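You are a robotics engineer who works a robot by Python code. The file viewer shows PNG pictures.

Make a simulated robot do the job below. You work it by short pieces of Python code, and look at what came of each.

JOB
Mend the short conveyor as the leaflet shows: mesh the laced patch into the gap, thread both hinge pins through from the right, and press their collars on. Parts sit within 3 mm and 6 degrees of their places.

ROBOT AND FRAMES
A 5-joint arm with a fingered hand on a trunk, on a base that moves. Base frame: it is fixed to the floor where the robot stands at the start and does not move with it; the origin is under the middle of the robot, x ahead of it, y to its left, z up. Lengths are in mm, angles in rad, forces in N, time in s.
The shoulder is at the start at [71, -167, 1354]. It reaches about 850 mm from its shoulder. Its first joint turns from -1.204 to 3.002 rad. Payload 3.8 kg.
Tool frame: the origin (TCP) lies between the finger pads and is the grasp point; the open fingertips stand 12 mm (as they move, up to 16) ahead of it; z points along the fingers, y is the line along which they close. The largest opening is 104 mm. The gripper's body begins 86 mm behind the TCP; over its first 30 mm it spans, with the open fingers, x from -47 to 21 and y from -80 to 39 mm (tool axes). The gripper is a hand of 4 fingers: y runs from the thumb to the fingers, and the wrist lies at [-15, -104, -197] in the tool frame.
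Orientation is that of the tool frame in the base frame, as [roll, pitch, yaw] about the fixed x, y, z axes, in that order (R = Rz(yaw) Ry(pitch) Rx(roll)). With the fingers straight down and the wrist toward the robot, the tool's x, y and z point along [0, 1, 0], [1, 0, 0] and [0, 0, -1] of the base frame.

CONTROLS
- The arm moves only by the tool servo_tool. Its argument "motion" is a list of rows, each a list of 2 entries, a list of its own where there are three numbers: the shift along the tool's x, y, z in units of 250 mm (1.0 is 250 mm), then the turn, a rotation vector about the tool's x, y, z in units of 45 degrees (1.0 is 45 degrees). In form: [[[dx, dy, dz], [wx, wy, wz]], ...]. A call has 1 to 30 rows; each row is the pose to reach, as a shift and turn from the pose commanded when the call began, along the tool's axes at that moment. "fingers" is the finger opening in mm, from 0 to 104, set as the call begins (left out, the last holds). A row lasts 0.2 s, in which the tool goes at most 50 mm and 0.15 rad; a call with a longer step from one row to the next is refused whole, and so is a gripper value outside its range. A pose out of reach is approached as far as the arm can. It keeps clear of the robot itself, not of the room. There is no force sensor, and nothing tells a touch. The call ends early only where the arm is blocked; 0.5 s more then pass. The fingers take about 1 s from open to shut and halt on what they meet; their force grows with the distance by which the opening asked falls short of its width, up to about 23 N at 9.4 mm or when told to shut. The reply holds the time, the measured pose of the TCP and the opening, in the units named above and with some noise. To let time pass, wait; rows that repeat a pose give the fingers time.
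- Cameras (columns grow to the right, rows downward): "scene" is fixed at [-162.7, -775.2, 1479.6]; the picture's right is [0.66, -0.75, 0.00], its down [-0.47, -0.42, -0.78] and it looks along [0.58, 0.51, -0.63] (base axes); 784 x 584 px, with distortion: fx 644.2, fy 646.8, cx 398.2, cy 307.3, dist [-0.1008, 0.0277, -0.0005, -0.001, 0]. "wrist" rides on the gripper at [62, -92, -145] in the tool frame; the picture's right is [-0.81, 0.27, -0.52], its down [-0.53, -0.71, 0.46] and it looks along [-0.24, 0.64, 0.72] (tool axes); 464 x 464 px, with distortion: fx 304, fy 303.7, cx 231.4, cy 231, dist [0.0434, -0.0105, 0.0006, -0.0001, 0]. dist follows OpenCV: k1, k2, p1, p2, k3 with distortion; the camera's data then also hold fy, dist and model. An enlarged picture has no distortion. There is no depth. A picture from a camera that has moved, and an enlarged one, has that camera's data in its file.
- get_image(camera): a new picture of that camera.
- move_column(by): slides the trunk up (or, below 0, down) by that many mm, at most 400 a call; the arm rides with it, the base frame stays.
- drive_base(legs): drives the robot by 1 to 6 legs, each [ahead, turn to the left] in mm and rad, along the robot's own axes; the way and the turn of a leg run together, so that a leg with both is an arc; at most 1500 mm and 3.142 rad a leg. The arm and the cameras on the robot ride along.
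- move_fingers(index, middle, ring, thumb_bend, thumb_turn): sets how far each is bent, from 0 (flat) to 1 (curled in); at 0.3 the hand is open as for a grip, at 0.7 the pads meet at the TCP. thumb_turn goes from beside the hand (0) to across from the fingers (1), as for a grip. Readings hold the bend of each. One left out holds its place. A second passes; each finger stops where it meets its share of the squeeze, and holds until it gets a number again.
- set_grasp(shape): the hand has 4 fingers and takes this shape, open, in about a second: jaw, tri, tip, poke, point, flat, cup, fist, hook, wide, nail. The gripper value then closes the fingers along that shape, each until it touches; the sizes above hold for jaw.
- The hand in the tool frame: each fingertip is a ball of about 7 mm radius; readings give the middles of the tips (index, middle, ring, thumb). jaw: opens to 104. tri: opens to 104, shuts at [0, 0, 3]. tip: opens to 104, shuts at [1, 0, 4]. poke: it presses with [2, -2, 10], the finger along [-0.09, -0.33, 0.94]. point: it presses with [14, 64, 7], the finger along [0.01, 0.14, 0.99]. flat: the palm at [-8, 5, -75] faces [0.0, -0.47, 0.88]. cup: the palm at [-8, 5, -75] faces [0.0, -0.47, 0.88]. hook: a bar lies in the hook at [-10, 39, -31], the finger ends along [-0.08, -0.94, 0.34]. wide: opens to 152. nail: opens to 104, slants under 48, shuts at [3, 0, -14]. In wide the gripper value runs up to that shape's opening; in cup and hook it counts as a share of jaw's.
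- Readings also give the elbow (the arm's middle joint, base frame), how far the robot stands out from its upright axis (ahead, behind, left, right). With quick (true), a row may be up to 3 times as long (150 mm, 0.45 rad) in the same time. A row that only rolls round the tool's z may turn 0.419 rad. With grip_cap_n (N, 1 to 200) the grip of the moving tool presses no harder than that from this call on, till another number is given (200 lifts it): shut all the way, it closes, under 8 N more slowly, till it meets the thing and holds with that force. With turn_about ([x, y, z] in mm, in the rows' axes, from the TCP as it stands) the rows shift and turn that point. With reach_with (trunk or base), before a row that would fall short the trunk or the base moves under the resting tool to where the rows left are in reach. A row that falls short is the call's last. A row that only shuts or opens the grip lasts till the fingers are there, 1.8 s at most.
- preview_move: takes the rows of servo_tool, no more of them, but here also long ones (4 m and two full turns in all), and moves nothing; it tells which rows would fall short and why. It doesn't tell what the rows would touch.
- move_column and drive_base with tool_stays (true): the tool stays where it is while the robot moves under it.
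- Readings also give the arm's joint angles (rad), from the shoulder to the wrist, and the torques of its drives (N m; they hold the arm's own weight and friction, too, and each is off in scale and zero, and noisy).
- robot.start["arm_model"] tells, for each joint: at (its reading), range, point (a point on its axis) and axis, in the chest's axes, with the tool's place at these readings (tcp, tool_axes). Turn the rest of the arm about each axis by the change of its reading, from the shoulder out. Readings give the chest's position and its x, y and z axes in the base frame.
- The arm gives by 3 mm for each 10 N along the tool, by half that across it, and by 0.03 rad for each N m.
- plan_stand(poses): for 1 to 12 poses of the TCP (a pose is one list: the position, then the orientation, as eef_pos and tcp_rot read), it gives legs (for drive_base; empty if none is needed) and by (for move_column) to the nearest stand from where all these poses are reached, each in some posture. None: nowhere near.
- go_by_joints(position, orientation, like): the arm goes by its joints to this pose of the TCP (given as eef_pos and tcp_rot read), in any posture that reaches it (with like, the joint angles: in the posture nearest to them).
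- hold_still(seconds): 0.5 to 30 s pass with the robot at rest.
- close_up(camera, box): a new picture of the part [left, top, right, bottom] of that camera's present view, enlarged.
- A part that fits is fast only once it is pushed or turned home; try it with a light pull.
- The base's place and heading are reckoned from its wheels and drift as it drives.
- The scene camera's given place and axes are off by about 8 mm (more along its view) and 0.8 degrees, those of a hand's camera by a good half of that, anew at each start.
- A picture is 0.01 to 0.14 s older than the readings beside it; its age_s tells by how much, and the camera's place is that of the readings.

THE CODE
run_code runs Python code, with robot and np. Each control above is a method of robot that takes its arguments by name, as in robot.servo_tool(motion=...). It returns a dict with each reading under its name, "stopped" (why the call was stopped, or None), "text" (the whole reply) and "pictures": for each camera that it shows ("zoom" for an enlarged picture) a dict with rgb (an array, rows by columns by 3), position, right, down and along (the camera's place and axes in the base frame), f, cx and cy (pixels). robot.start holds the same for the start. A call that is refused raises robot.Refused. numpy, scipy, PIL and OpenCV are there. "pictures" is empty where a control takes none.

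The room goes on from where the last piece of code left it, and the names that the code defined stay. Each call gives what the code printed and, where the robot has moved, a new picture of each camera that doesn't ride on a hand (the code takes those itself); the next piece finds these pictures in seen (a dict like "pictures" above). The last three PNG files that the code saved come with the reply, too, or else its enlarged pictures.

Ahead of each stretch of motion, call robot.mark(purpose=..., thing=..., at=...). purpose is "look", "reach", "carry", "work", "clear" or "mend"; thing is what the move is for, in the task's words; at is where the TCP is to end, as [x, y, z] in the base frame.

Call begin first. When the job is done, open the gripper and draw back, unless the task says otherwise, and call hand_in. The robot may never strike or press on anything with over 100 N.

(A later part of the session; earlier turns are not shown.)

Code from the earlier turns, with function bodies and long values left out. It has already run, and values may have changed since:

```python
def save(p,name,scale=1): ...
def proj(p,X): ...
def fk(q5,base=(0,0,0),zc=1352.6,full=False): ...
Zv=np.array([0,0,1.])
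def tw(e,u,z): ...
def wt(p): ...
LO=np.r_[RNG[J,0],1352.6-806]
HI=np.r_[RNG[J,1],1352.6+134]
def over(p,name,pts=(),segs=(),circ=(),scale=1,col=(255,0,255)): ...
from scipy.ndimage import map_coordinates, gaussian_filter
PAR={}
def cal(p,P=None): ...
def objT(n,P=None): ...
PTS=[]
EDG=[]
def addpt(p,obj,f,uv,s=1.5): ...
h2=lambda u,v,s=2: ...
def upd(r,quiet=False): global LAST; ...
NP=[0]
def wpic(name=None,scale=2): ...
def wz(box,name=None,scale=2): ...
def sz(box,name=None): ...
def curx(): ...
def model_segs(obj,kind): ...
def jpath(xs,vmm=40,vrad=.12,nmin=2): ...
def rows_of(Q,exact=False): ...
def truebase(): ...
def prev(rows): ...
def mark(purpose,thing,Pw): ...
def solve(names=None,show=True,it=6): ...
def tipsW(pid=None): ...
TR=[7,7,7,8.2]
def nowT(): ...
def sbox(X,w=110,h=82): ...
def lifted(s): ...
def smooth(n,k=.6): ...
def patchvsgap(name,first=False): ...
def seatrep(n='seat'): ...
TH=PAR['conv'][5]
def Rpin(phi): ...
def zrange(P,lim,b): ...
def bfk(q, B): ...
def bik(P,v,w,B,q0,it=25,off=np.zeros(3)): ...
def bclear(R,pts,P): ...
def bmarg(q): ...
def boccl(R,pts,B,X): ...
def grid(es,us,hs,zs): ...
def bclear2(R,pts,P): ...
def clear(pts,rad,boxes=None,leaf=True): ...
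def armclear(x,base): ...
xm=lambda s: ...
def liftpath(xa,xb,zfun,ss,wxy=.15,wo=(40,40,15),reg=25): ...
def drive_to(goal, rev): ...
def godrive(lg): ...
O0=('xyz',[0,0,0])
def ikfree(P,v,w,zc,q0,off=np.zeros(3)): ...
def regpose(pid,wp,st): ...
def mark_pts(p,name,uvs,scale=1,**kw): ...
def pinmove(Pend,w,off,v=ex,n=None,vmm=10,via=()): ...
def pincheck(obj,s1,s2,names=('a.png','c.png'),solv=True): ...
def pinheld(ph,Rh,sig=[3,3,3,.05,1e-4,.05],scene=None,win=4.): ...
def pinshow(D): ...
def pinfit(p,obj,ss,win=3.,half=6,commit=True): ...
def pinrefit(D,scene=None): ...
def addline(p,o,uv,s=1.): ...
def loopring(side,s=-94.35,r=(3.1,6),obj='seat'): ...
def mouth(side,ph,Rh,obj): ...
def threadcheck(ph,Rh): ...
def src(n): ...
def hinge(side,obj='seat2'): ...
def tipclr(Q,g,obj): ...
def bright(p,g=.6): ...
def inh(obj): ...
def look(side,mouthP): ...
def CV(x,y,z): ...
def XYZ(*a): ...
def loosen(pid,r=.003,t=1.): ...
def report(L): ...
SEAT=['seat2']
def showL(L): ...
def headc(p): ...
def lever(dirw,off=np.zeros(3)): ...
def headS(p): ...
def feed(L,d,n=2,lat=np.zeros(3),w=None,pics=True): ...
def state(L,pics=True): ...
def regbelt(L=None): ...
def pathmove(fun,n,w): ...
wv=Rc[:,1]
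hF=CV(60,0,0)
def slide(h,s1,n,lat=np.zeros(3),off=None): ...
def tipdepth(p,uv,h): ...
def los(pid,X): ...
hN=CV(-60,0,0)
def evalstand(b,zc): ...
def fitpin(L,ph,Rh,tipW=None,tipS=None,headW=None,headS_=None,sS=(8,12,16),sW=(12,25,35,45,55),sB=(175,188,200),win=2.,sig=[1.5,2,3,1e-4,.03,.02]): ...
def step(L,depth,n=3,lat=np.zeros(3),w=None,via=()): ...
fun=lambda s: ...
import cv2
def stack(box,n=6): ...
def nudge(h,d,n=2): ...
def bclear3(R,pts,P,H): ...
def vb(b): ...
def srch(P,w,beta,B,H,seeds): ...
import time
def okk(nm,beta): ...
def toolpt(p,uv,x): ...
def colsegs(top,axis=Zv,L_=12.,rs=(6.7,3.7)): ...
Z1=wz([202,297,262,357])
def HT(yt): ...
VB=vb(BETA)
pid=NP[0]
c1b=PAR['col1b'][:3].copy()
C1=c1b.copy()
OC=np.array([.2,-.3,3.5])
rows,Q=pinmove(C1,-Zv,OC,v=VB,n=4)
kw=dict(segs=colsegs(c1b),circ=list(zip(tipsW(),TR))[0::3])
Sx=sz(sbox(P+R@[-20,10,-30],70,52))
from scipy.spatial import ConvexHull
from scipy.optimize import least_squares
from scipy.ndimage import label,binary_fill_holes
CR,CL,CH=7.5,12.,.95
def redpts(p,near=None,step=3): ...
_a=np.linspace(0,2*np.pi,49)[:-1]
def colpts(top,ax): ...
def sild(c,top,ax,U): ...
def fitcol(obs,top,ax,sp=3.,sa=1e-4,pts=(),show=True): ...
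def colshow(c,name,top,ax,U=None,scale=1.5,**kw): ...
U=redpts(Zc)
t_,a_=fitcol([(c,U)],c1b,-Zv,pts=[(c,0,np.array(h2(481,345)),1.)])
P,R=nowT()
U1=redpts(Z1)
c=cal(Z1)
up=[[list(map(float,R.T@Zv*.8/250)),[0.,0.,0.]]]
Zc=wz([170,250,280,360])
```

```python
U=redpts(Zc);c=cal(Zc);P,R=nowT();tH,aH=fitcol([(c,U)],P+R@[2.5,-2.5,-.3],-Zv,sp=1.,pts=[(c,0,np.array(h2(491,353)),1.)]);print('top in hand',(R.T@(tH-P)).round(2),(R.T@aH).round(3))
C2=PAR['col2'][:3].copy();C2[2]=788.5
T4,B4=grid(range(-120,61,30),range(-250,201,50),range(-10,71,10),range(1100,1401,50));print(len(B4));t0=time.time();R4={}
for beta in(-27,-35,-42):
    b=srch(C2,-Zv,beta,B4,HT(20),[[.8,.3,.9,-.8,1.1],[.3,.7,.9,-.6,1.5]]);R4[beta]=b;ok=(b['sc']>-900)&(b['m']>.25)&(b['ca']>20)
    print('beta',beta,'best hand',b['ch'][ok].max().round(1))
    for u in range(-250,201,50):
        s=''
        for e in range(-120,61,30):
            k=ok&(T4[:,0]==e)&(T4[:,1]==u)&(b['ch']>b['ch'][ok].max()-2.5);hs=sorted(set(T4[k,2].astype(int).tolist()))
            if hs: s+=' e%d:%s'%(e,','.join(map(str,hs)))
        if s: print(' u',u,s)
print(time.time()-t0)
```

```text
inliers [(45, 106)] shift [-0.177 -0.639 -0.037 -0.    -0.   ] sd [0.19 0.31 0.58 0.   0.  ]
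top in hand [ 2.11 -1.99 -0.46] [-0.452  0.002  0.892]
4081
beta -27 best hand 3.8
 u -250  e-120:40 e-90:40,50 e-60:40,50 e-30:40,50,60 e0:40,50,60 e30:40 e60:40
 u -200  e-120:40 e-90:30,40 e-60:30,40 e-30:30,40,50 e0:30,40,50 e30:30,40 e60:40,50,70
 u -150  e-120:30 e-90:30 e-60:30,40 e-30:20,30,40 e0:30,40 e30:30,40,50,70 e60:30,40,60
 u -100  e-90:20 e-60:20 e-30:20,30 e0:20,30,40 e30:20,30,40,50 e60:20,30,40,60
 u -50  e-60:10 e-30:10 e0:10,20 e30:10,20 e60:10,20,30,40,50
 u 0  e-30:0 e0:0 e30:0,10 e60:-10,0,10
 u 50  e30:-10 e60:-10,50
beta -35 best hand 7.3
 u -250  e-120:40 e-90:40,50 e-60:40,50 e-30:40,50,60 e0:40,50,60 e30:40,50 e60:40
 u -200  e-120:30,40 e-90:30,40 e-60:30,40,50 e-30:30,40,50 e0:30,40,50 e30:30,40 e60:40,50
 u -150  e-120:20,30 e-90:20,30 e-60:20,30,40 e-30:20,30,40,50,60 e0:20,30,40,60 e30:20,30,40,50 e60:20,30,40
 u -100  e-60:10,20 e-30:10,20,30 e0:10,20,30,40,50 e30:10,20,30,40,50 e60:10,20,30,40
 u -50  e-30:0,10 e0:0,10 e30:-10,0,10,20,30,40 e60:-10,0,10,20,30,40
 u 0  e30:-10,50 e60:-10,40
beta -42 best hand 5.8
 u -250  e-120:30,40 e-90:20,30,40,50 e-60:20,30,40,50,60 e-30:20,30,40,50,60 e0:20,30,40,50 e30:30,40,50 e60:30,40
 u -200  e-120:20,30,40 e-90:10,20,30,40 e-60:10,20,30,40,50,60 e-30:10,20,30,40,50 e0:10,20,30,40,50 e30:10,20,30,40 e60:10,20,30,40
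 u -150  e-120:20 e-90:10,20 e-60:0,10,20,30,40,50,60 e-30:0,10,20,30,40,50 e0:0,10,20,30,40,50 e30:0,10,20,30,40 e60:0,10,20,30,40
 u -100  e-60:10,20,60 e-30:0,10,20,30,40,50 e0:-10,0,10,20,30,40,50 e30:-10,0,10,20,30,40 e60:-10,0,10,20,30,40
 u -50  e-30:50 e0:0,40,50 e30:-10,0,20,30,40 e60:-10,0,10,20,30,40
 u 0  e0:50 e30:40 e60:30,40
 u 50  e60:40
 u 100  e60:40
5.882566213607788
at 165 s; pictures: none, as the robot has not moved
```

```python
VC=R.T@aH;OCc=R.T@(tH-P)+VC*6   # collar centre in the tool
tb=truebase()
def place_eval(h,b,zc,q0=(-.3,1.,1.,-1.4,.6),v=None,off=None):
    v=VC if v is None else v;off=OCc if off is None else off;out=[];q=np.array(q0,float);B=np.array([[*b,zc]])
    for s in(108,150):
        qq,err,R_,pts,p=bik(h+wv*s,v,-wv,B,q,it=30,off=off);q=qq[0];ca,ch=bclear3(R_,pts,p,HT(13));out.append((q.copy(),err[0],bmarg(qq)[0],ca[0],ch[0],wt(R_[0][:,1]),boccl(R_,pts,B,h+wv*118)[0]))
    return out
for hd in(66,72,78,84):
    for zc in(1360,1400,1440):
        o=place_eval(hF,(tb[0],tb[1],TH+np.radians(hd)),zc);print(hd,zc,[(a[0].round(2).tolist(),round(a[1].item(),1),round(a[2].item(),2),int(a[4]),round(a[5][2].item(),2),int(a[6])) for a in o])
```

```text
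66 1360 [([0.32, 0.68, 0.97, -1.79, -0.03], 32.4, 0.22, 18, -0.71, 80), ([0.39, 0.63, 0.97, -1.85, -0.09], 54.2, 0.15, 57, -0.77, 114)]
66 1400 [([0.52, 0.63, 0.53, -1.63, -0.25], 47.7, 0.23, 19, -0.87, 79), ([0.58, 0.58, 0.53, -1.7, -0.28], 67.6, 0.23, 56, -0.9, 112)]
66 1440 [([0.52, 0.59, 0.44, -1.53, -0.22], 66.6, 0.14, 23, -0.87, 88), ([0.58, 0.55, 0.44, -1.6, -0.25], 85.2, 0.14, 59, -0.9, 121)]
72 1360 [([0.22, 0.77, 0.88, -1.69, 0.15], 0.0, 0.32, 11, -0.59, 71), ([0.27, 0.72, 0.95, -1.77, 0.12], 25.3, 0.24, 50, -0.63, 105)]
72 1400 [([0.1, 0.73, 1.01, -1.65, 0.3], 28.8, 0.36, 16, -0.52, 80), ([0.33, 0.67, 0.78, -1.66, 0.07], 38.9, 0.35, 52, -0.69, 109)]
72 1440 [([0.39, 0.66, 0.47, -1.44, 0.0], 37.5, 0.17, 15, -0.74, 78), ([0.46, 0.63, 0.47, -1.51, -0.05], 56.6, 0.17, 50, -0.79, 111)]
78 1360 [([-0.1, 0.85, 1.14, -1.72, 0.61], 0.0, 0.29, 14, -0.24, 73), ([0.14, 0.8, 0.93, -1.7, 0.35], 0.0, 0.31, 47, -0.44, 100)]
78 1400 [([0.06, 0.78, 0.85, -1.56, 0.43], 0.0, 0.45, 14, -0.41, 73), ([0.56, 0.74, 0.2, -1.4, -0.08], 23.4, -0.1, 46, -0.78, 97)]
78 1440 [([0.49, 0.73, 0.11, -1.22, 0.0], 28.0, -0.19, 11, -0.73, 74), ([0.43, 0.69, 0.32, -1.37, 0.07], 36.6, 0.02, 47, -0.71, 104)]
84 1360 [([-0.31, 0.89, 1.2, -1.73, 0.94], 0.0, 0.28, 14, -0.01, 74), ([-0.13, 0.86, 1.1, -1.73, 0.74], 0.0, 0.28, 51, -0.14, 102)]
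84 1400 [([-0.18, 0.82, 0.98, -1.58, 0.78], 0.0, 0.43, 14, -0.16, 74), ([0.03, 0.8, 0.81, -1.56, 0.57], 0.0, 0.45, 49, -0.32, 101)]
84 1440 [([0.06, 0.76, 0.58, -1.35, 0.53], 0.0, 0.28, 14, -0.37, 73), ([0.25, 0.74, 0.43, -1.34, 0.36], 14.5, 0.13, 48, -0.51, 103)]
at 165 s; pictures: none, as the robot has not moved
```

```python
HD=87.;ZC=1385.;bP=(tb[0],tb[1],TH+np.radians(HD))
o=place_eval(hF,bP,ZC);print([(a[0].round(2).tolist(),round(a[1].item(),1),round(a[2].item(),2),int(a[4]),round(a[5][2].item(),2)) for a in o])
P0,R0=nowT();rows,Q=pinmove(P0+R0@OCc+Zv*40,-Zv,OCc,v=VC,n=5)
mark('carry','first collar',hF+wv*108)
r=upd(robot.servo_tool(motion=rows,grip_cap_n=10))
wpic();Zc=wz([170,250,280,360]);save(bright(Zc),'a.png',2)
U=redpts(Zc);c=cal(Zc);P,R=nowT();t2,a2=fitcol([(c,U)],P+R@(OCc-VC*6),R@VC,sp=.7,sa=.05);print('top in hand',(R.T@(t2-P)).round(2),(R.T@a2).round(3))
```

```text
[([-0.31, 0.86, 1.08, -1.65, 0.99], 0.0, 0.36, 14, 0.0), ([-0.15, 0.84, 0.98, -1.64, 0.81], 0.0, 0.37, 51, -0.12)]
n 5 end [   0.51    0.3     1.48   -1.26    1.08 1181.  ] marg 0.69 z [ 0.36  0.28 -0.89]
t 166.2 stop None tcp(e,u,z) [ 546.9 -313.1  831. ] rot [3.139, -0.473, 0.388] gap 10.5 
  q [0.51, 0.297, 0.0, 1.473, 0.0, -1.257, 1.072] chest [-132.6, 11.3, 1181.0] base [-132.7, 12.0, -0.23] 
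  tips [[0.8, 9.7, 4.3], [-8.1, -2.9, -55.7], [-24.5, -6.5, -62.7], [0.8, -14.3, 2.7]] bend [0.67, 0.99, 1.0, 0.65, 1.0] tq [9.02, 4.03, 0.16, 6.6, 0.01, 0.61, 0.05]
inliers [(55, 107)] shift [ 0.156 -0.072 -0.228 -0.031 -0.007] sd [0.18 0.31 0.49 0.04 0.02]
top in hand [ 2.11 -1.86 -0.2 ] [-0.463 -0.027  0.886]
at 166 s; pictures: scene, a.png
```

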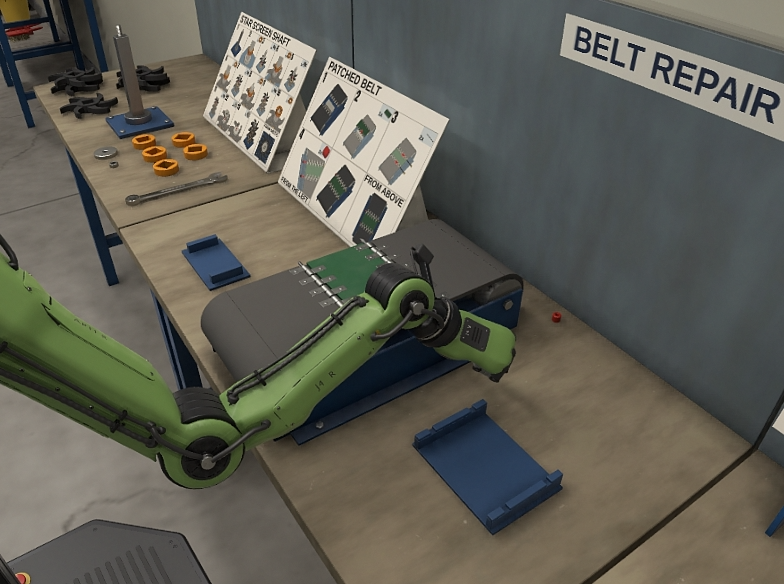

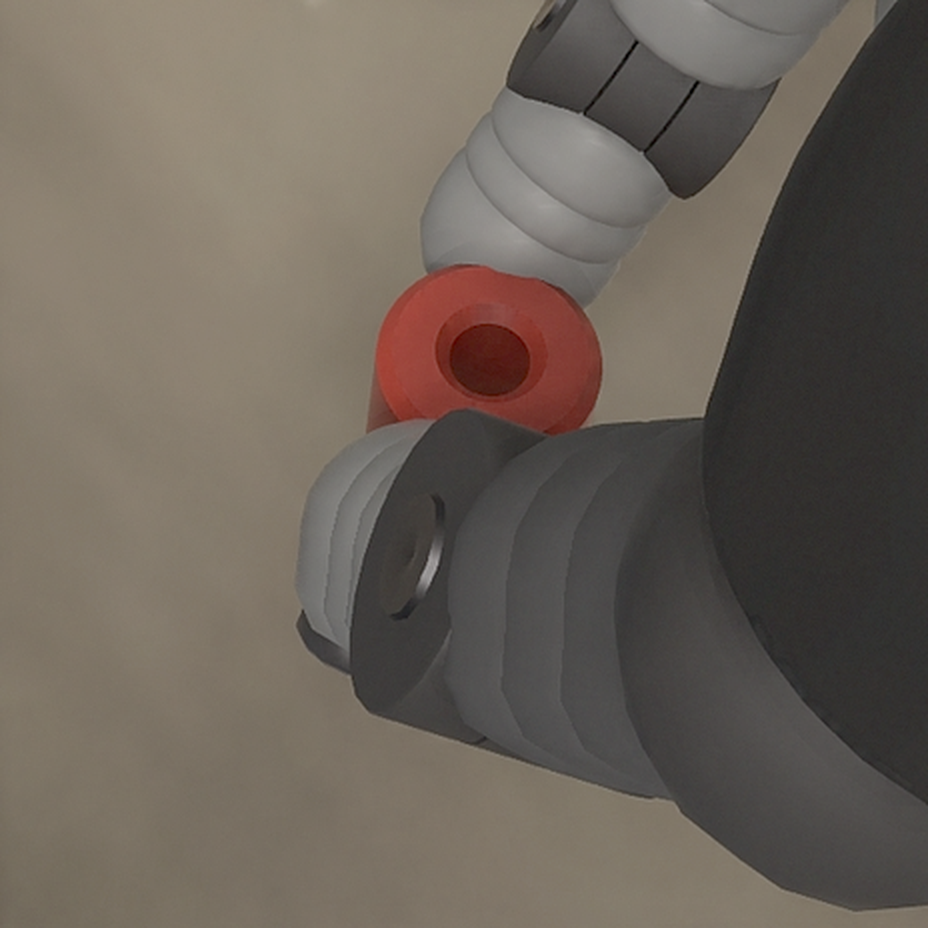

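```python
xpre,e,Rp_,Pp_=ikfree(hF+wv*160,VC,-wv,ZC,o[1][0],off=OCc) if False else (None,)*4
Bp=np.array([[*bP,ZC]]);qpre=bik(hF+wv*160+Zv*5,VC,-wv,Bp,o[1][0],it=30,off=OCc)[0][0];print(qpre.round(2))
xa=np.r_[curx()[:5],ZC]
def chk(q,b):
    p,R_,pts,_=bfk(np.array([q[:5]]),np.array([[*b,ZC]]));ca,ch=bclear3(R_,pts,p,HT(13));return wt(p[0]).round().tolist(),int(ca[0]),int(min(ch[0],clear(p[0],12)[0]))
for xm in (np.r_[.4*xa[:5]+.6*qpre+[0,0,.25,0,0],ZC],np.r_[.3*xa[:5]+.7*qpre+[0,.05,.3,0,0],ZC]):
    print('mid',xm.round(2))
    print(' a',[chk(xa+(xm-xa)*s,tb) for s in(0,.33,.66,1)])
    print(' turn',[chk(xm,(tb[0],tb[1],tb[2]+(bP[2]-tb[2])*s)) for s in np.linspace(0,1,7)[1:]])
    print(' b',[chk(xm[:5]+(qpre-xm[:5])*s,bP) for s in(.25,.5,.75,1)])
```

```text
[-0.12  0.84  0.98 -1.66  0.78]
mid [   0.13    0.62    1.43   -1.5     0.9  1385.  ]
 a [([552.0, -304.0, 1036.0], 205, 149), ([481.0, -374.0, 966.0], 216, 146), ([400.0, -443.0, 919.0], 225, 99), ([311.0, -510.0, 895.0], 238, 102)]
 turn [([415.0, -389.0, 895.0], 165, 74), ([487.0, -245.0, 895.0], 156, 11), ([523.0, -89.0, 895.0], 156, -11), ([519.0, 72.0, 895.0], 164, 66), ([476.0, 226.0, 895.0], 164, 102), ([397.0, 366.0, 895.0], 188, 102)]
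 b [([437.0, 289.0, 872.0], 187, 79), ([473.0, 209.0, 864.0], 190, 72), ([504.0, 129.0, 872.0], 194, 79), ([530.0, 51.0, 894.0], 185, 50)]
mid [   0.07    0.73    1.43   -1.54    0.87 1385.  ]
 a [([552.0, -304.0, 1036.0], 205, 149), ([468.0, -395.0, 961.0], 221, 141), ([371.0, -483.0, 920.0], 240, 104), ([270.0, -565.0, 913.0], 266, 120)]
 turn [([389.0, -452.0, 913.0], 185, 93), ([477.0, -313.0, 913.0], 161, 71), ([529.0, -157.0, 913.0], 162, 6), ([541.0, 7.0, 913.0], 175, 15), ([514.0, 169.0, 913.0], 182, 97), ([447.0, 320.0, 913.0], 196, 120)]
 b [([474.0, 255.0, 893.0], 197, 100), ([497.0, 187.0, 883.0], 199, 90), ([516.0, 119.0, 884.0], 198, 74), ([530.0, 51.0, 894.0], 185, 50)]
at 166 s; pictures: none, as the robot has not moved
```

```python
def midq(qa,qb,b,zc,Pt,wq=120):
    f=lambda q:np.r_[fk(q,b,zc)[0]-Pt,wq*(q-(qa+qb)/2)]
    return least_squares(f,(qa+qb)/2,bounds=(LO[:5]+.25,HI[:5]-.25)).x
qm=midq(xa[:5],qpre,bP,ZC,tw(400,290,1000));xm=np.r_[qm,ZC];print(xm.round(2))
print(' a',[chk(xa+(xm-xa)*s,tb) for s in(0,.33,.66,1)])
print(' turn',[chk(xm,(tb[0],tb[1],tb[2]+(bP[2]-tb[2])*s)) for s in np.linspace(0,1,7)[1:]])
print(' b',[chk(xm[:5]+(qpre-xm[:5])*s,bP) for s in(.25,.5,.75,1)])
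```

```text
[   0.1     0.75    1.56   -1.76    0.83 1385.  ]
 a [([552.0, -304.0, 1036.0], 205, 149), ([464.0, -394.0, 977.0], 229, 157), ([366.0, -477.0, 952.0], 256, 136), ([267.0, -548.0, 961.0], 285, 169)]
 turn [([383.0, -436.0, 961.0], 219, 142), ([467.0, -299.0, 961.0], 203, 88), ([516.0, -146.0, 961.0], 191, 55), ([526.0, 15.0, 961.0], 189, 60), ([497.0, 173.0, 961.0], 189, 133), ([430.0, 319.0, 961.0], 206, 169)]
 b [([460.0, 261.0, 929.0], 203, 137), ([487.0, 195.0, 907.0], 203, 114), ([511.0, 125.0, 895.0], 203, 83), ([530.0, 51.0, 894.0], 185, 50)]
at 166 s; pictures: none, as the robot has not moved
```

```python
r=upd(robot.move_column(by=ZC-curx()[5]),True)
xm[5]=curx()[5];Q=jpath([xm],vmm=42,vrad=.12);rows=rows_of(Q);pv=prev(rows);print(len(rows),pv)
if pv.startswith('every'):
    r=upd(robot.servo_tool(motion=rows))
    r=godrive([[0.,float(np.radians(HD)+TH-truebase()[2])]])
    wp=wpic();over(bright(cal(wp)),'a.png',scale=2,segs=model_segs('conv','b')+model_segs(SEAT[0],'p'),pts=[hF+wv*120,hN+wv*115.5])
```

```text
12 every row is in reach
t 172.1 stop None tcp(e,u,z) [ 257.7 -553.4  961.8] rot [-3.068, 0.511, 0.243] gap 8.8 
  q [0.108, 0.752, 0.0, 1.559, 0.0, -1.761, 0.826] chest [-132.7, 11.8, 1384.5] base [-132.7, 12.0, -0.23] 
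  tips [[0.8, 9.7, 4.3], [-8.1, -2.9, -55.7], [-24.5, -6.5, -62.7], [1.4, -14.6, 2.7]] bend [0.67, 0.99, 1.0, 0.66, 1.0] tq [4.79, 9.61, 0.18, 4.69, 0.01, -0.04, 0.09]
t 175.9 stop None tcp(e,u,z) [432.8 320.1 960.4] rot [-3.075, 0.511, 1.731] gap 8.8 
  q [0.101, 0.754, 0.0, 1.564, 0.0, -1.754, 0.827] chest [-132.6, 13.5, 1382.8] base [-131.0, 13.9, 1.258] 
  tips [[0.8, 9.7, 4.3], [-8.1, -2.9, -55.7], [-24.5, -6.5, -62.7], [1.4, -14.6, 2.7]] bend [0.67, 0.99, 1.0, 0.66, 1.0] tq [4.84, 9.52, 0.13, 4.17, 0.0, 0.08, 0.07]
stand [-131.  -23.    0.] 87.7
at 176 s; pictures: scene, a.png
```

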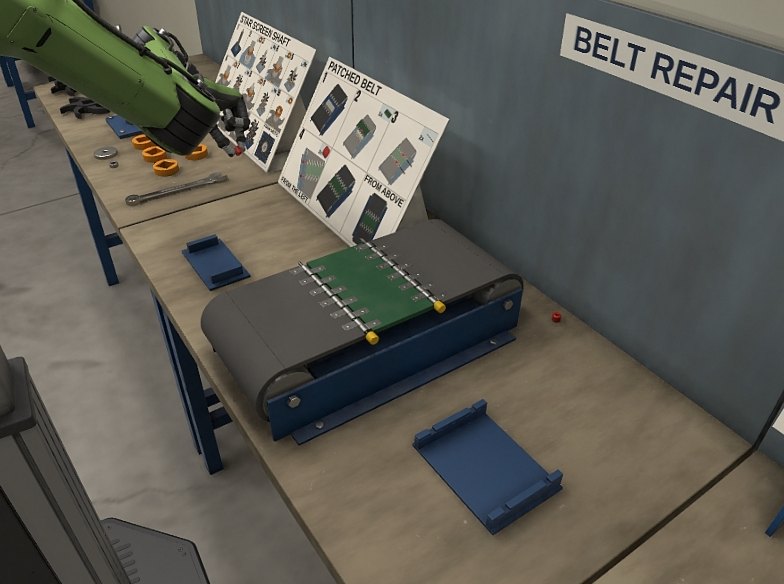

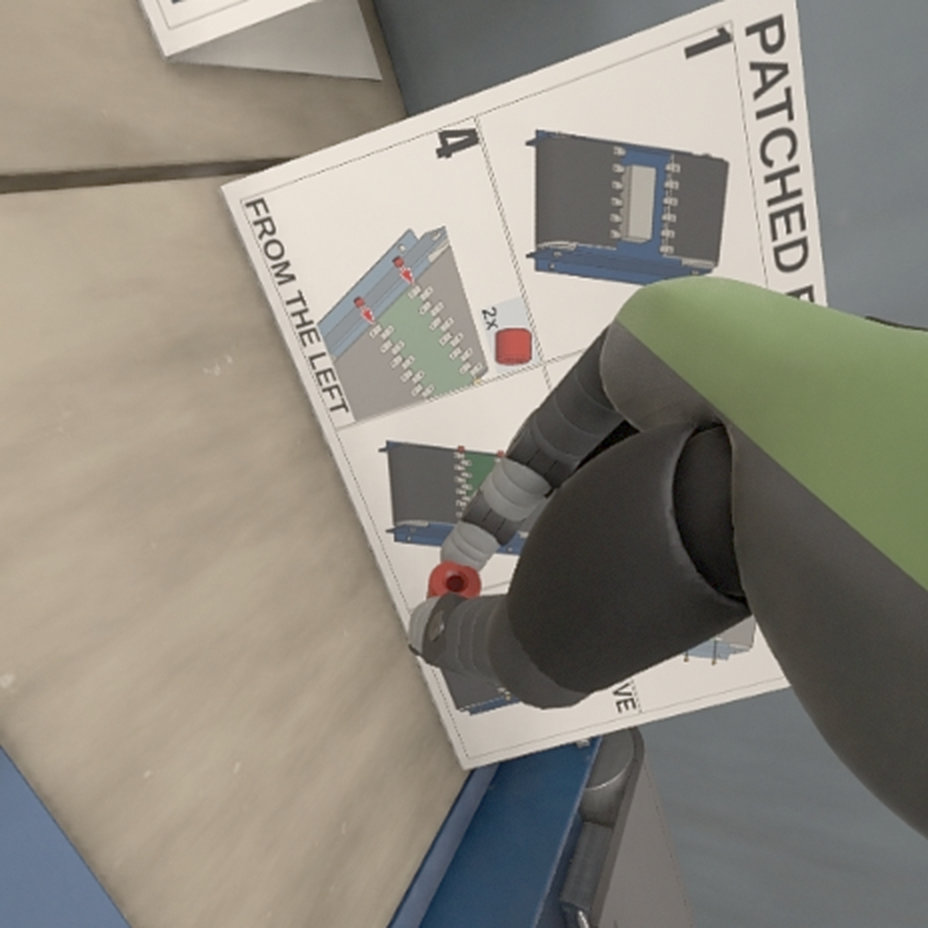

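```python
P,R=nowT();Xc=P+R@OCc;Sc=sz(sbox(Xc,48,36));Zc=wz([170,250,280,360]);Zp=wz([250,404,310,464])
colshow(cal(Sc),'a.png',Xc-R@VC*6,R@VC,scale=1);colshow(cal(Zc),'b.png',Xc-R@VC*6,R@VC,scale=1.5);over(bright(cal(Zp)),'c.png',scale=1.5,pts=[hF+wv*120,hF+wv*113])
```

```text
at 176 s; pictures: a.png, b.png, c.png
```

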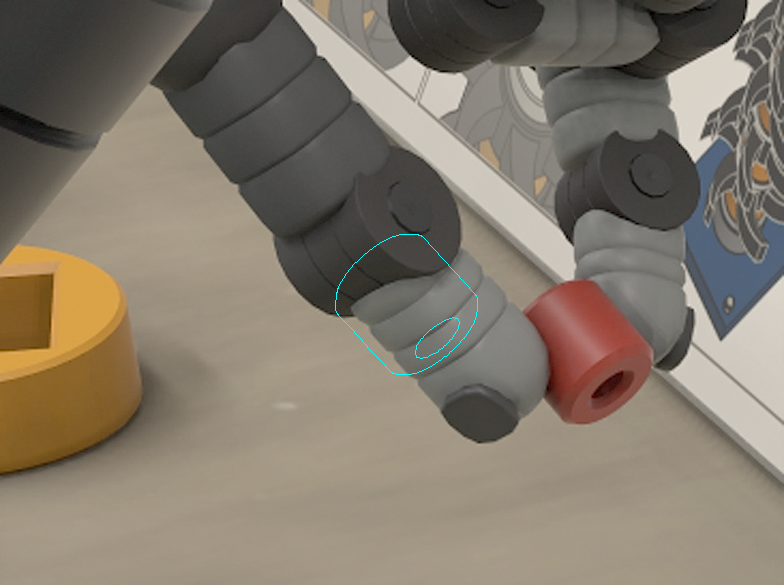

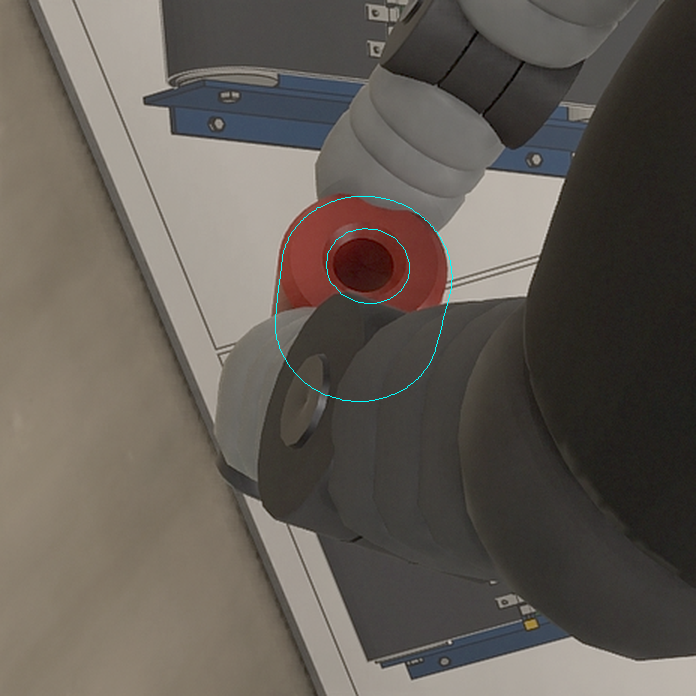

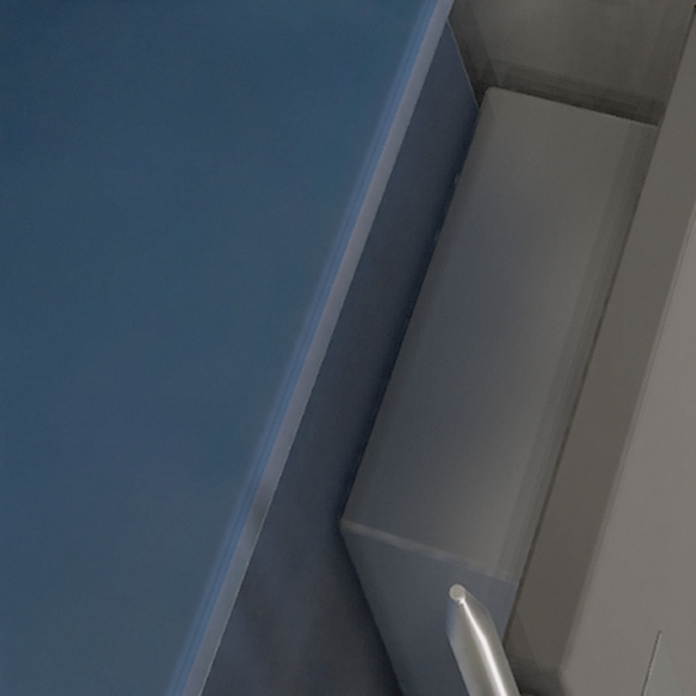

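```python
pid=NP[0];loosen(pid,.003,1.)
U=redpts(Zc);c=cal(Zc);P,R=nowT();t2,a2=fitcol([(c,U)],P+R@(OCc-VC*6),R@VC,sp=.5,sa=.03,pts=[(c,0,np.array(h2(363,262,1.5)),1.)]);tI,aI=R.T@(t2-P),R.T@a2;print(tI.round(2),aI.round(3))
addpt(Sc,('tool',pid),XYZ(*(tI+aI*12)),(611,385),6.)
addpt(Zp,'conv',XYZ(60,120,-.5),h2(457,593,1.5),3.)
EDG.append((Zp,'conv',XYZ(67,99.6,3.7),XYZ(200,99.6,3.7),np.array([h2(690,222,1.5),h2(572,655,1.5)]),3.))
Sl_=sz([262,168,302,198]);Zl=wz([91,74,131,114]);save(bright(Sl_),'a.png');save(bright(Zl),'b.png')
solve(['st4','pn%d'%pid],show=['st4','pn%d'%pid]);tb=truebase();print(wt([tb[0],tb[1],0]),np.degrees(tb[2]-TH))
P,R=nowT();Us=redpts(Sc,near=np.array([590,350]));t3,a3=fitcol([(cal(Sc),Us),(cal(Zc),U)],P+R@tI,R@aI,sp=1,sa=.06);print((R.T@(t3-P)).round(2),(R.T@a3).round(3));colshow(cal(Sc),'c.png',t3,a3,scale=1)
```

```text
inliers [(48, 105)] shift [ 0.171  0.29  -0.445  0.003 -0.008] sd [0.27 0.28 0.25 0.01 0.02]
[ 2.55 -1.75 -0.21] [-0.452  0.011  0.892]
rms 0.58 n 6 max 1.2
st4 [1.6551, -4.419, -0.0181] +- [1.471, 4.423, 0.005]
pn74 [0.0026, 0.0004, -0.0003, 0.009, -0.0095, -0.8514] +- [0.002, 0.003, 0.003, 0.998, 0.998, 0.723]
[-128.989  -24.307    0.   ] 85.62639404719106
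inliers [(55, 121), (38, 105)] shift [ 0.717  0.003 -0.47   0.003  0.149] sd [0.1  0.05 0.06 0.01 0.01]
[ 2.69 -1.01  0.19] [-0.504 -0.122  0.855]
at 176 s; pictures: a.png, b.png, c.png
```

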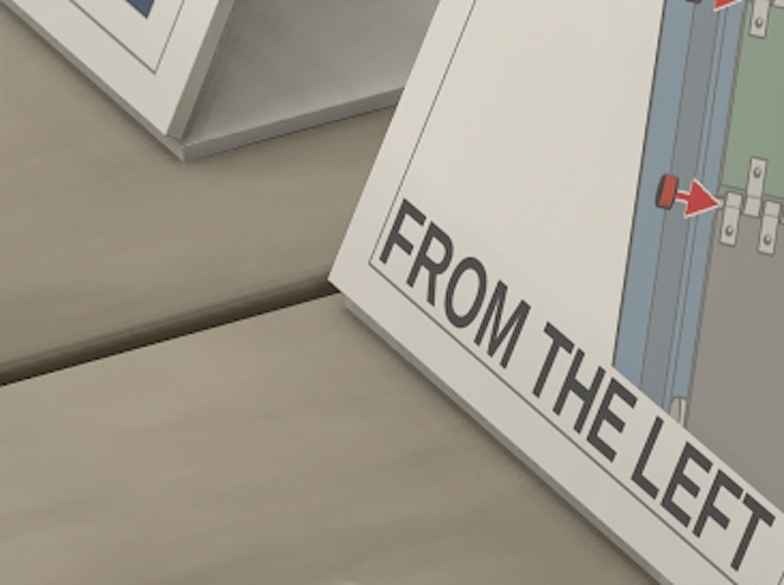

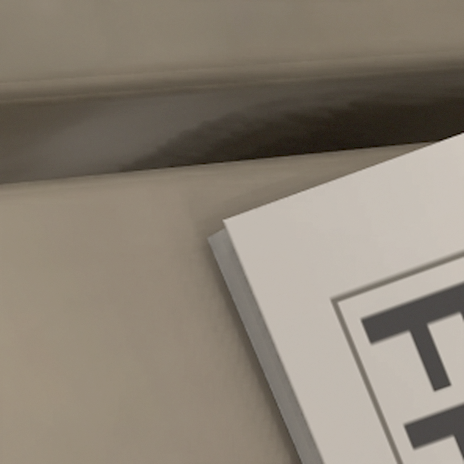

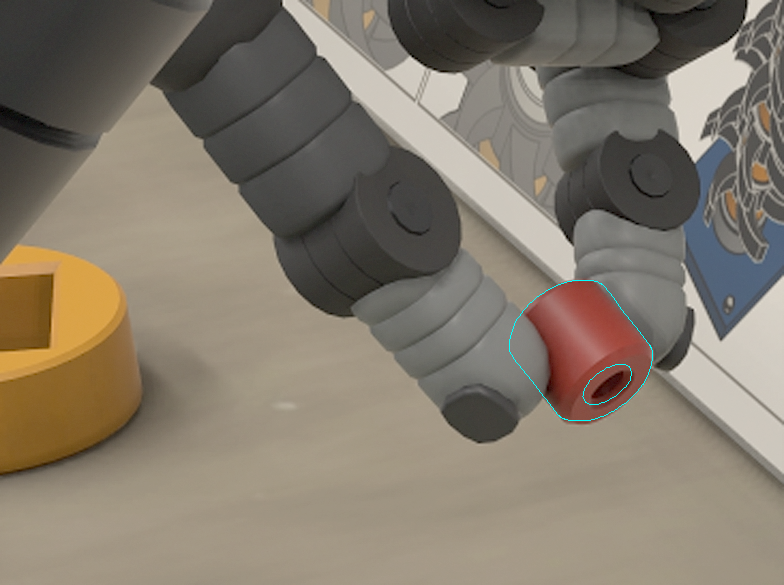

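```python
VC=aI*.5+VC*.5;VC/=np.linalg.norm(VC);OCc=tI+VC*6;x0=curx()
x1,e1,_,_=ikfree(hF+wv*185+Zv*10,VC,-wv,x0[5],np.r_[qpre,ZC],off=OCc);x2,e2,R2,P2=ikfree(hF+wv*140,VC,-wv,x0[5],x1,off=OCc);x3,e3,_,_=ikfree(hF+wv*107,VC,-wv,x0[5],x2,off=OCc)
print(e1,e2,e3,x1.round(2),x2.round(2),x3.round(2),wt(R2[:,1]).round(2))
Q=jpath([x1,x2],vmm=40,vrad=.12);ZC=x0[5];print([chk(q,truebase()) for q in Q]);rows=rows_of(Q,exact=False);pv=prev(rows);print(pv)
```

```text
4.147642462031914e-13 1.4783397494911805e-13 4.924432564124568e-13 [   0.03    0.83    0.91   -1.67    0.6  1382.8 ] [  -0.16    0.84    1.02   -1.66    0.8  1382.8 ] [  -0.29    0.86    1.1    -1.66    0.95 1382.8 ] [ 0.99 -0.01 -0.13]
[([457.0, 281.0, 944.0], 201, 152), ([474.0, 245.0, 926.0], 203, 134), ([490.0, 205.0, 912.0], 204, 111), ([502.0, 167.0, 902.0], 206, 93), ([510.0, 135.0, 898.0], 207, 81), ([517.0, 111.0, 897.0], 200, 73), ([523.0, 94.0, 897.0], 191, 68), ([528.0, 82.0, 899.0], 186, 64), ([532.0, 71.0, 899.0], 183, 61), ([532.0, 48.0, 894.0], 183, 47), ([530.0, 31.0, 890.0], 171, 32)]
every row is in reach
at 176 s; pictures: scene
```

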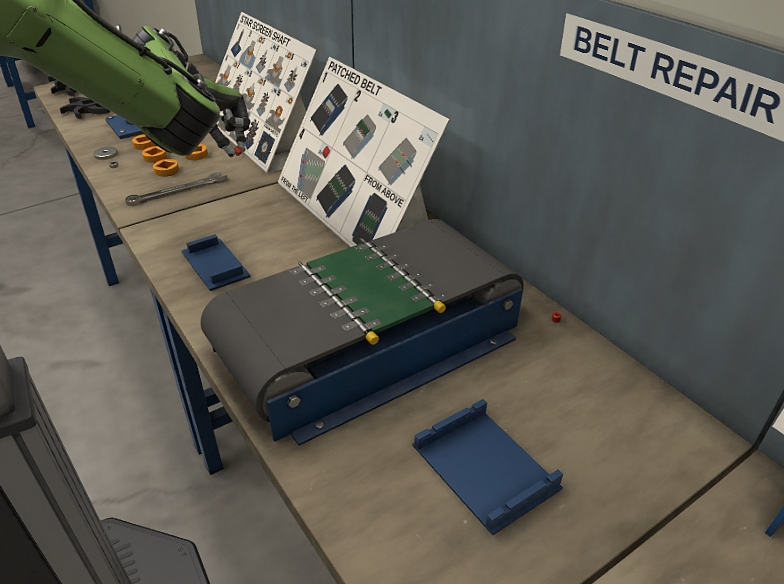

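```python
r=upd(robot.servo_tool(motion=rows))
def clook(h,name=True):
    wp=wpic();P,R=nowT();K=dict(pid=NP[0],wp=wp,h=h);Xc=P+R@OCc
    K['Zc']=wz([170,250,280,360]);K['Zb']=wz([190,304,350,464]);K['Zr']=wz([320,304,464,448]);K['Sc']=sz(sbox(h+wv*122,48,36));K['Sh']=sz(sbox(h-wv*104,48,36))
    return K
K=clook(hF);P,R=nowT();Xc=P+R@OCc
colshow(cal(K['Sc']),'a.png',Xc-R@VC*6,R@VC,scale=1,pts=[hF+wv*120]);over(bright(cal(K['wp'])),'b.png',scale=2,pts=[hF+wv*120]);over(bright(cal(K['Zb'])),'c.png',scale=2,segs=model_segs('conv','b')[18:24]+model_segs(SEAT[0],'p')[18:24],pts=[hF+wv*120])
```

```text
t 178.5 stop None tcp(e,u,z) [526.   46.5 891.2] rot [-2.869, 1.085, 1.567] gap 9.1 
  q [-0.159, 0.84, 0.0, 1.028, 0.0, -1.665, 0.805] chest [-132.5, 11.5, 1383.5] base [-131.0, 13.9, 1.258] 
  tips [[0.8, 9.7, 4.3], [-9.1, -3.0, -57.7], [-25.7, -4.1, -64.2], [1.1, -14.0, 3.1]] bend [0.67, 1.0, 1.0, 0.66, 1.0] tq [1.54, 11.79, 0.19, 2.29, 0.01, -0.43, 0.11]
at 179 s; pictures: scene, a.png, b.png, c.png
```

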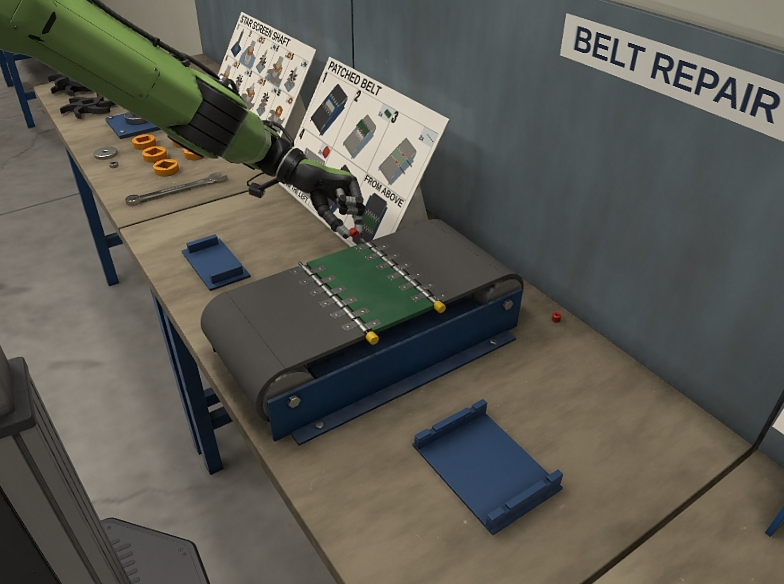

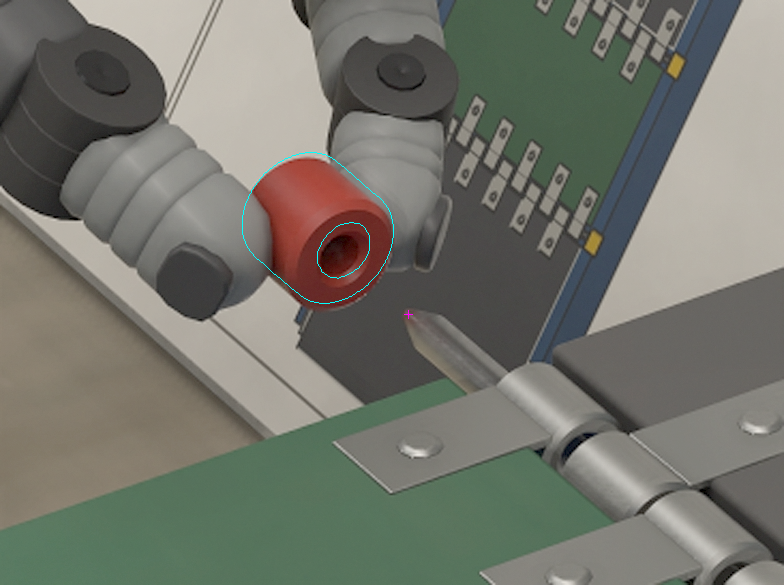

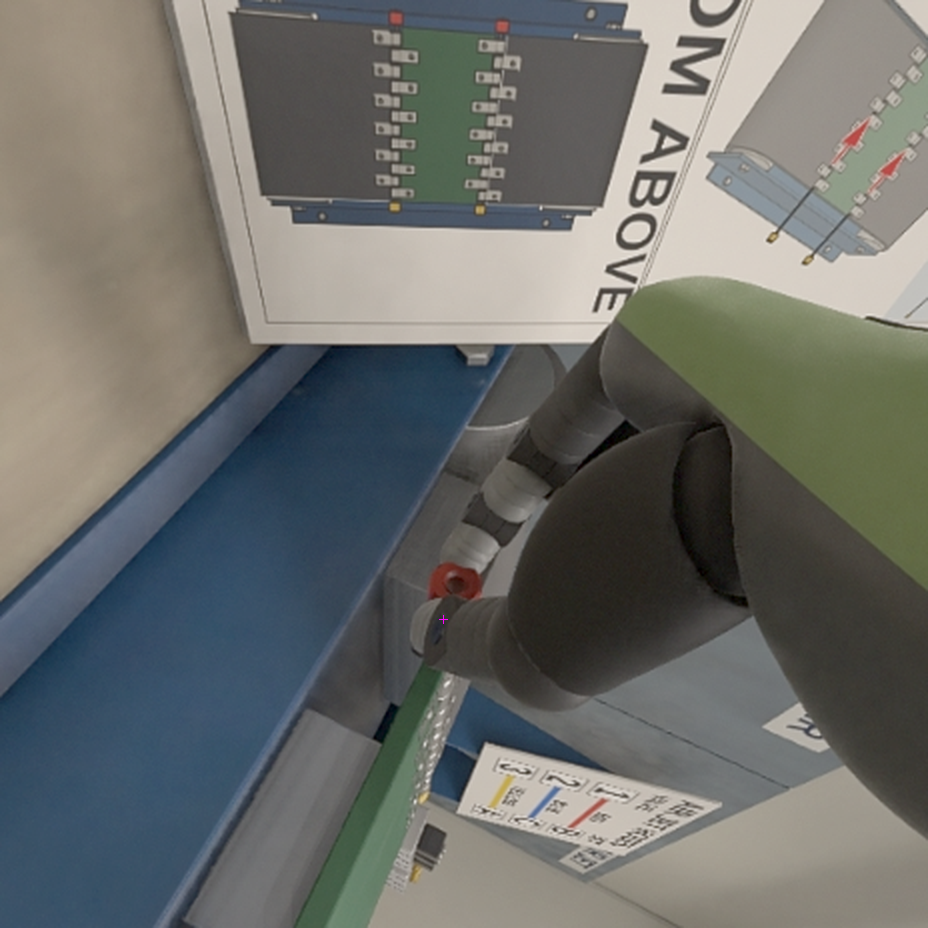

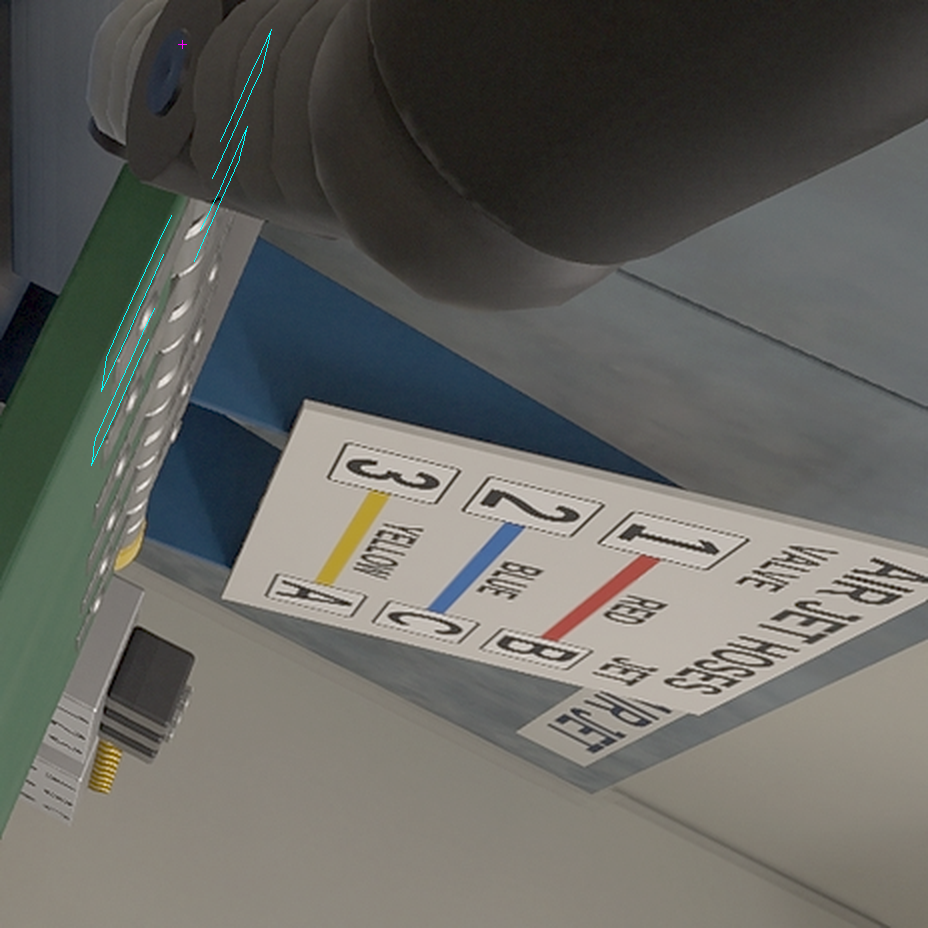

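```python
def snap(p,obj,a,b,win=2.5,n=7,sig=1.,ch=None):
    c=cal(p);t,R_=objT(obj);g=gaussian_filter(p['rgb'].astype(float),(1,1,0));H_,W_=g.shape[:2];a=np.array(a,float);b=np.array(b,float);out=[];off=[]
    for s in np.linspace(0,1,n):
        X=t+R_@(a+(b-a)*s);m,m2=proj(c,[X,X+R_@(b-a)/np.linalg.norm(b-a)]);tt=(m2-m)/np.linalg.norm(m2-m);nn=np.array([tt[1],-tt[0]]);sc=c['f']/((X-c['position'])@c['along'])
        os_=np.arange(-win*sc,win*sc,.25);Q=m+os_[:,None,None]*nn+np.linspace(-6,6,7)[None,:,None]*tt
        if Q[...,0].min()<1 or Q[...,1].min()<1 or Q[...,0].max()>W_-2 or Q[...,1].max()>H_-2: continue
        I=np.stack([map_coordinates(g[...,k],[Q[...,1],Q[...,0]],order=1).mean(1) for k in range(3)],1);f=I if ch is None else (I@np.array(ch,float))[:,None]
        gr=np.linalg.norm(np.gradient(f,axis=0),axis=1);i=gr.argmax()
        if 0<i<len(gr)-1: out.append(m+nn*os_[i]);off.append(os_[i]/sc)
    EDG[:]=[e for e in EDG if not(e[0] is p and e[1]==obj and e[2]==XYZ(*a))]
    if out: EDG.append((p,obj,XYZ(*a),XYZ(*b),np.array(out),sig))
    print(np.round(off,1),end=' | ');return out
def colfit(K,holeS=None,holeW=None,sa=.06):
    pid=K['pid'];P,R=nowT();c=cal(K['Zc']);U=redpts(K['Zc'])
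    t2,a2=fitcol([(c,U)],P+R@(OCc-VC*6),R@VC,sp=.6,sa=.02,pts=[(c,0,np.array(holeW),1.)] if holeW is not None else ());tI,aI=R.T@(t2-P),R.T@a2
    if holeS is not None:
        PTS[:]=[a for a in PTS if not(a[0] is K['Sc'])];addpt(K['Sc'],('tool',pid),XYZ(*(tI+aI*12)),holeS,2.5);solve(['pn%d'%pid],show=['pn%d'%pid])
    P,R=nowT();cs=cal(K['Sc']);Us=redpts(K['Sc'],near=proj(cs,P+R@(tI+aI*6))[0]);c=cal(K['Zc'])
    t3,a3=fitcol([(cs,Us),(c,U)],P+R@tI,R@aI,sp=.7,sa=sa,pts=([(cs,12,np.array(holeS,float),1.)] if holeS is not None else [])+([(c,0,np.array(holeW),1.)] if holeW is not None else []))
    K['t'],K['a']=t3,a3;K['tI'],K['aI']=R.T@(t3-P),R.T@a3
    print('in hand',K['tI'].round(2),K['aI'].round(3),'lead face - hinge',wt(t3+a3*12-K['h']).round(2),'axis',wt(a3).round(3));return t3,a3
pid=K['pid'];loosen(pid,.004,1.5);K['Zb']=wz([130,324,270,464]);es=[]
for w in(2.5,1.):
    es=snap(K['Zb'],SEAT[0],(-15,99.2,-3.95),(35,99.2,-3.95),w,ch=(-.5,1,-.5))+snap(K['Zb'],SEAT[0],(-15,99.56,3.77),(25,99.56,3.77),w,sig=1.5);solve(['pn%d'%pid],show=['pn%d'%pid])
save(bright(K['Zc']),'b.png',1.5);mark_pts(bright(K['Zb']),'c.png',es,2)
t3,a3=colfit(K,holeS=(340,256));colshow(cal(K['Sc']),'a.png',t3,a3,scale=2,pts=[hF+wv*120]);colshow(cal(K['Zc']),'b.png',t3,a3,scale=2)
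```

```text
[-1.5 -1.5 -1.5 -1.5 -1.5 -1.5 -1.5] | [-1.4 -1.4 -0.8 -1.4 -1.4 -1.4 -0.8] | rms 0.96 n 14 max 2.5
pn75 [0.0017, -0.0006, 0.0002, 0.285, 1.1461, -0.9535] +- [0.003, 0.003, 0.004, 1.491, 1.353, 0.713]
[-0.1 -0.1 -0.  -0.1 -0.1 -0.  -0.1] | [ 0.   0.   0.6  0.  -0.   0.   0.6] | rms 0.95 n 14 max 2.6
pn75 [0.0017, -0.0006, 0.0002, 0.3003, 1.2076, -0.9456] +- [0.003, 0.003, 0.004, 1.491, 1.353, 0.712]
inliers [(49, 107)] shift [-0.088 -0.14   0.337  0.004  0.   ] sd [0.17 0.48 0.08 0.01 0.01]
rms 0.92 n 16 max 2.6
pn75 [0.0016, -0.0003, -0.0003, 0.0455, 0.6915, -1.0332] +- [0.003, 0.003, 0.004, 0.741, 0.44, 0.687]
inliers [(66, 134), (51, 107)] shift [ 0.383 -0.423 -0.138  0.05   0.031] sd [0.09 0.06 0.05 0.01 0.01]
in hand [ 2.11 -1.35  0.09] [-0.471 -0.053  0.881] lead face - hinge [ -0.76 134.03   1.08] axis [-0.061 -0.998  0.028]
at 179 s; pictures: c.png, a.png, b.png
```

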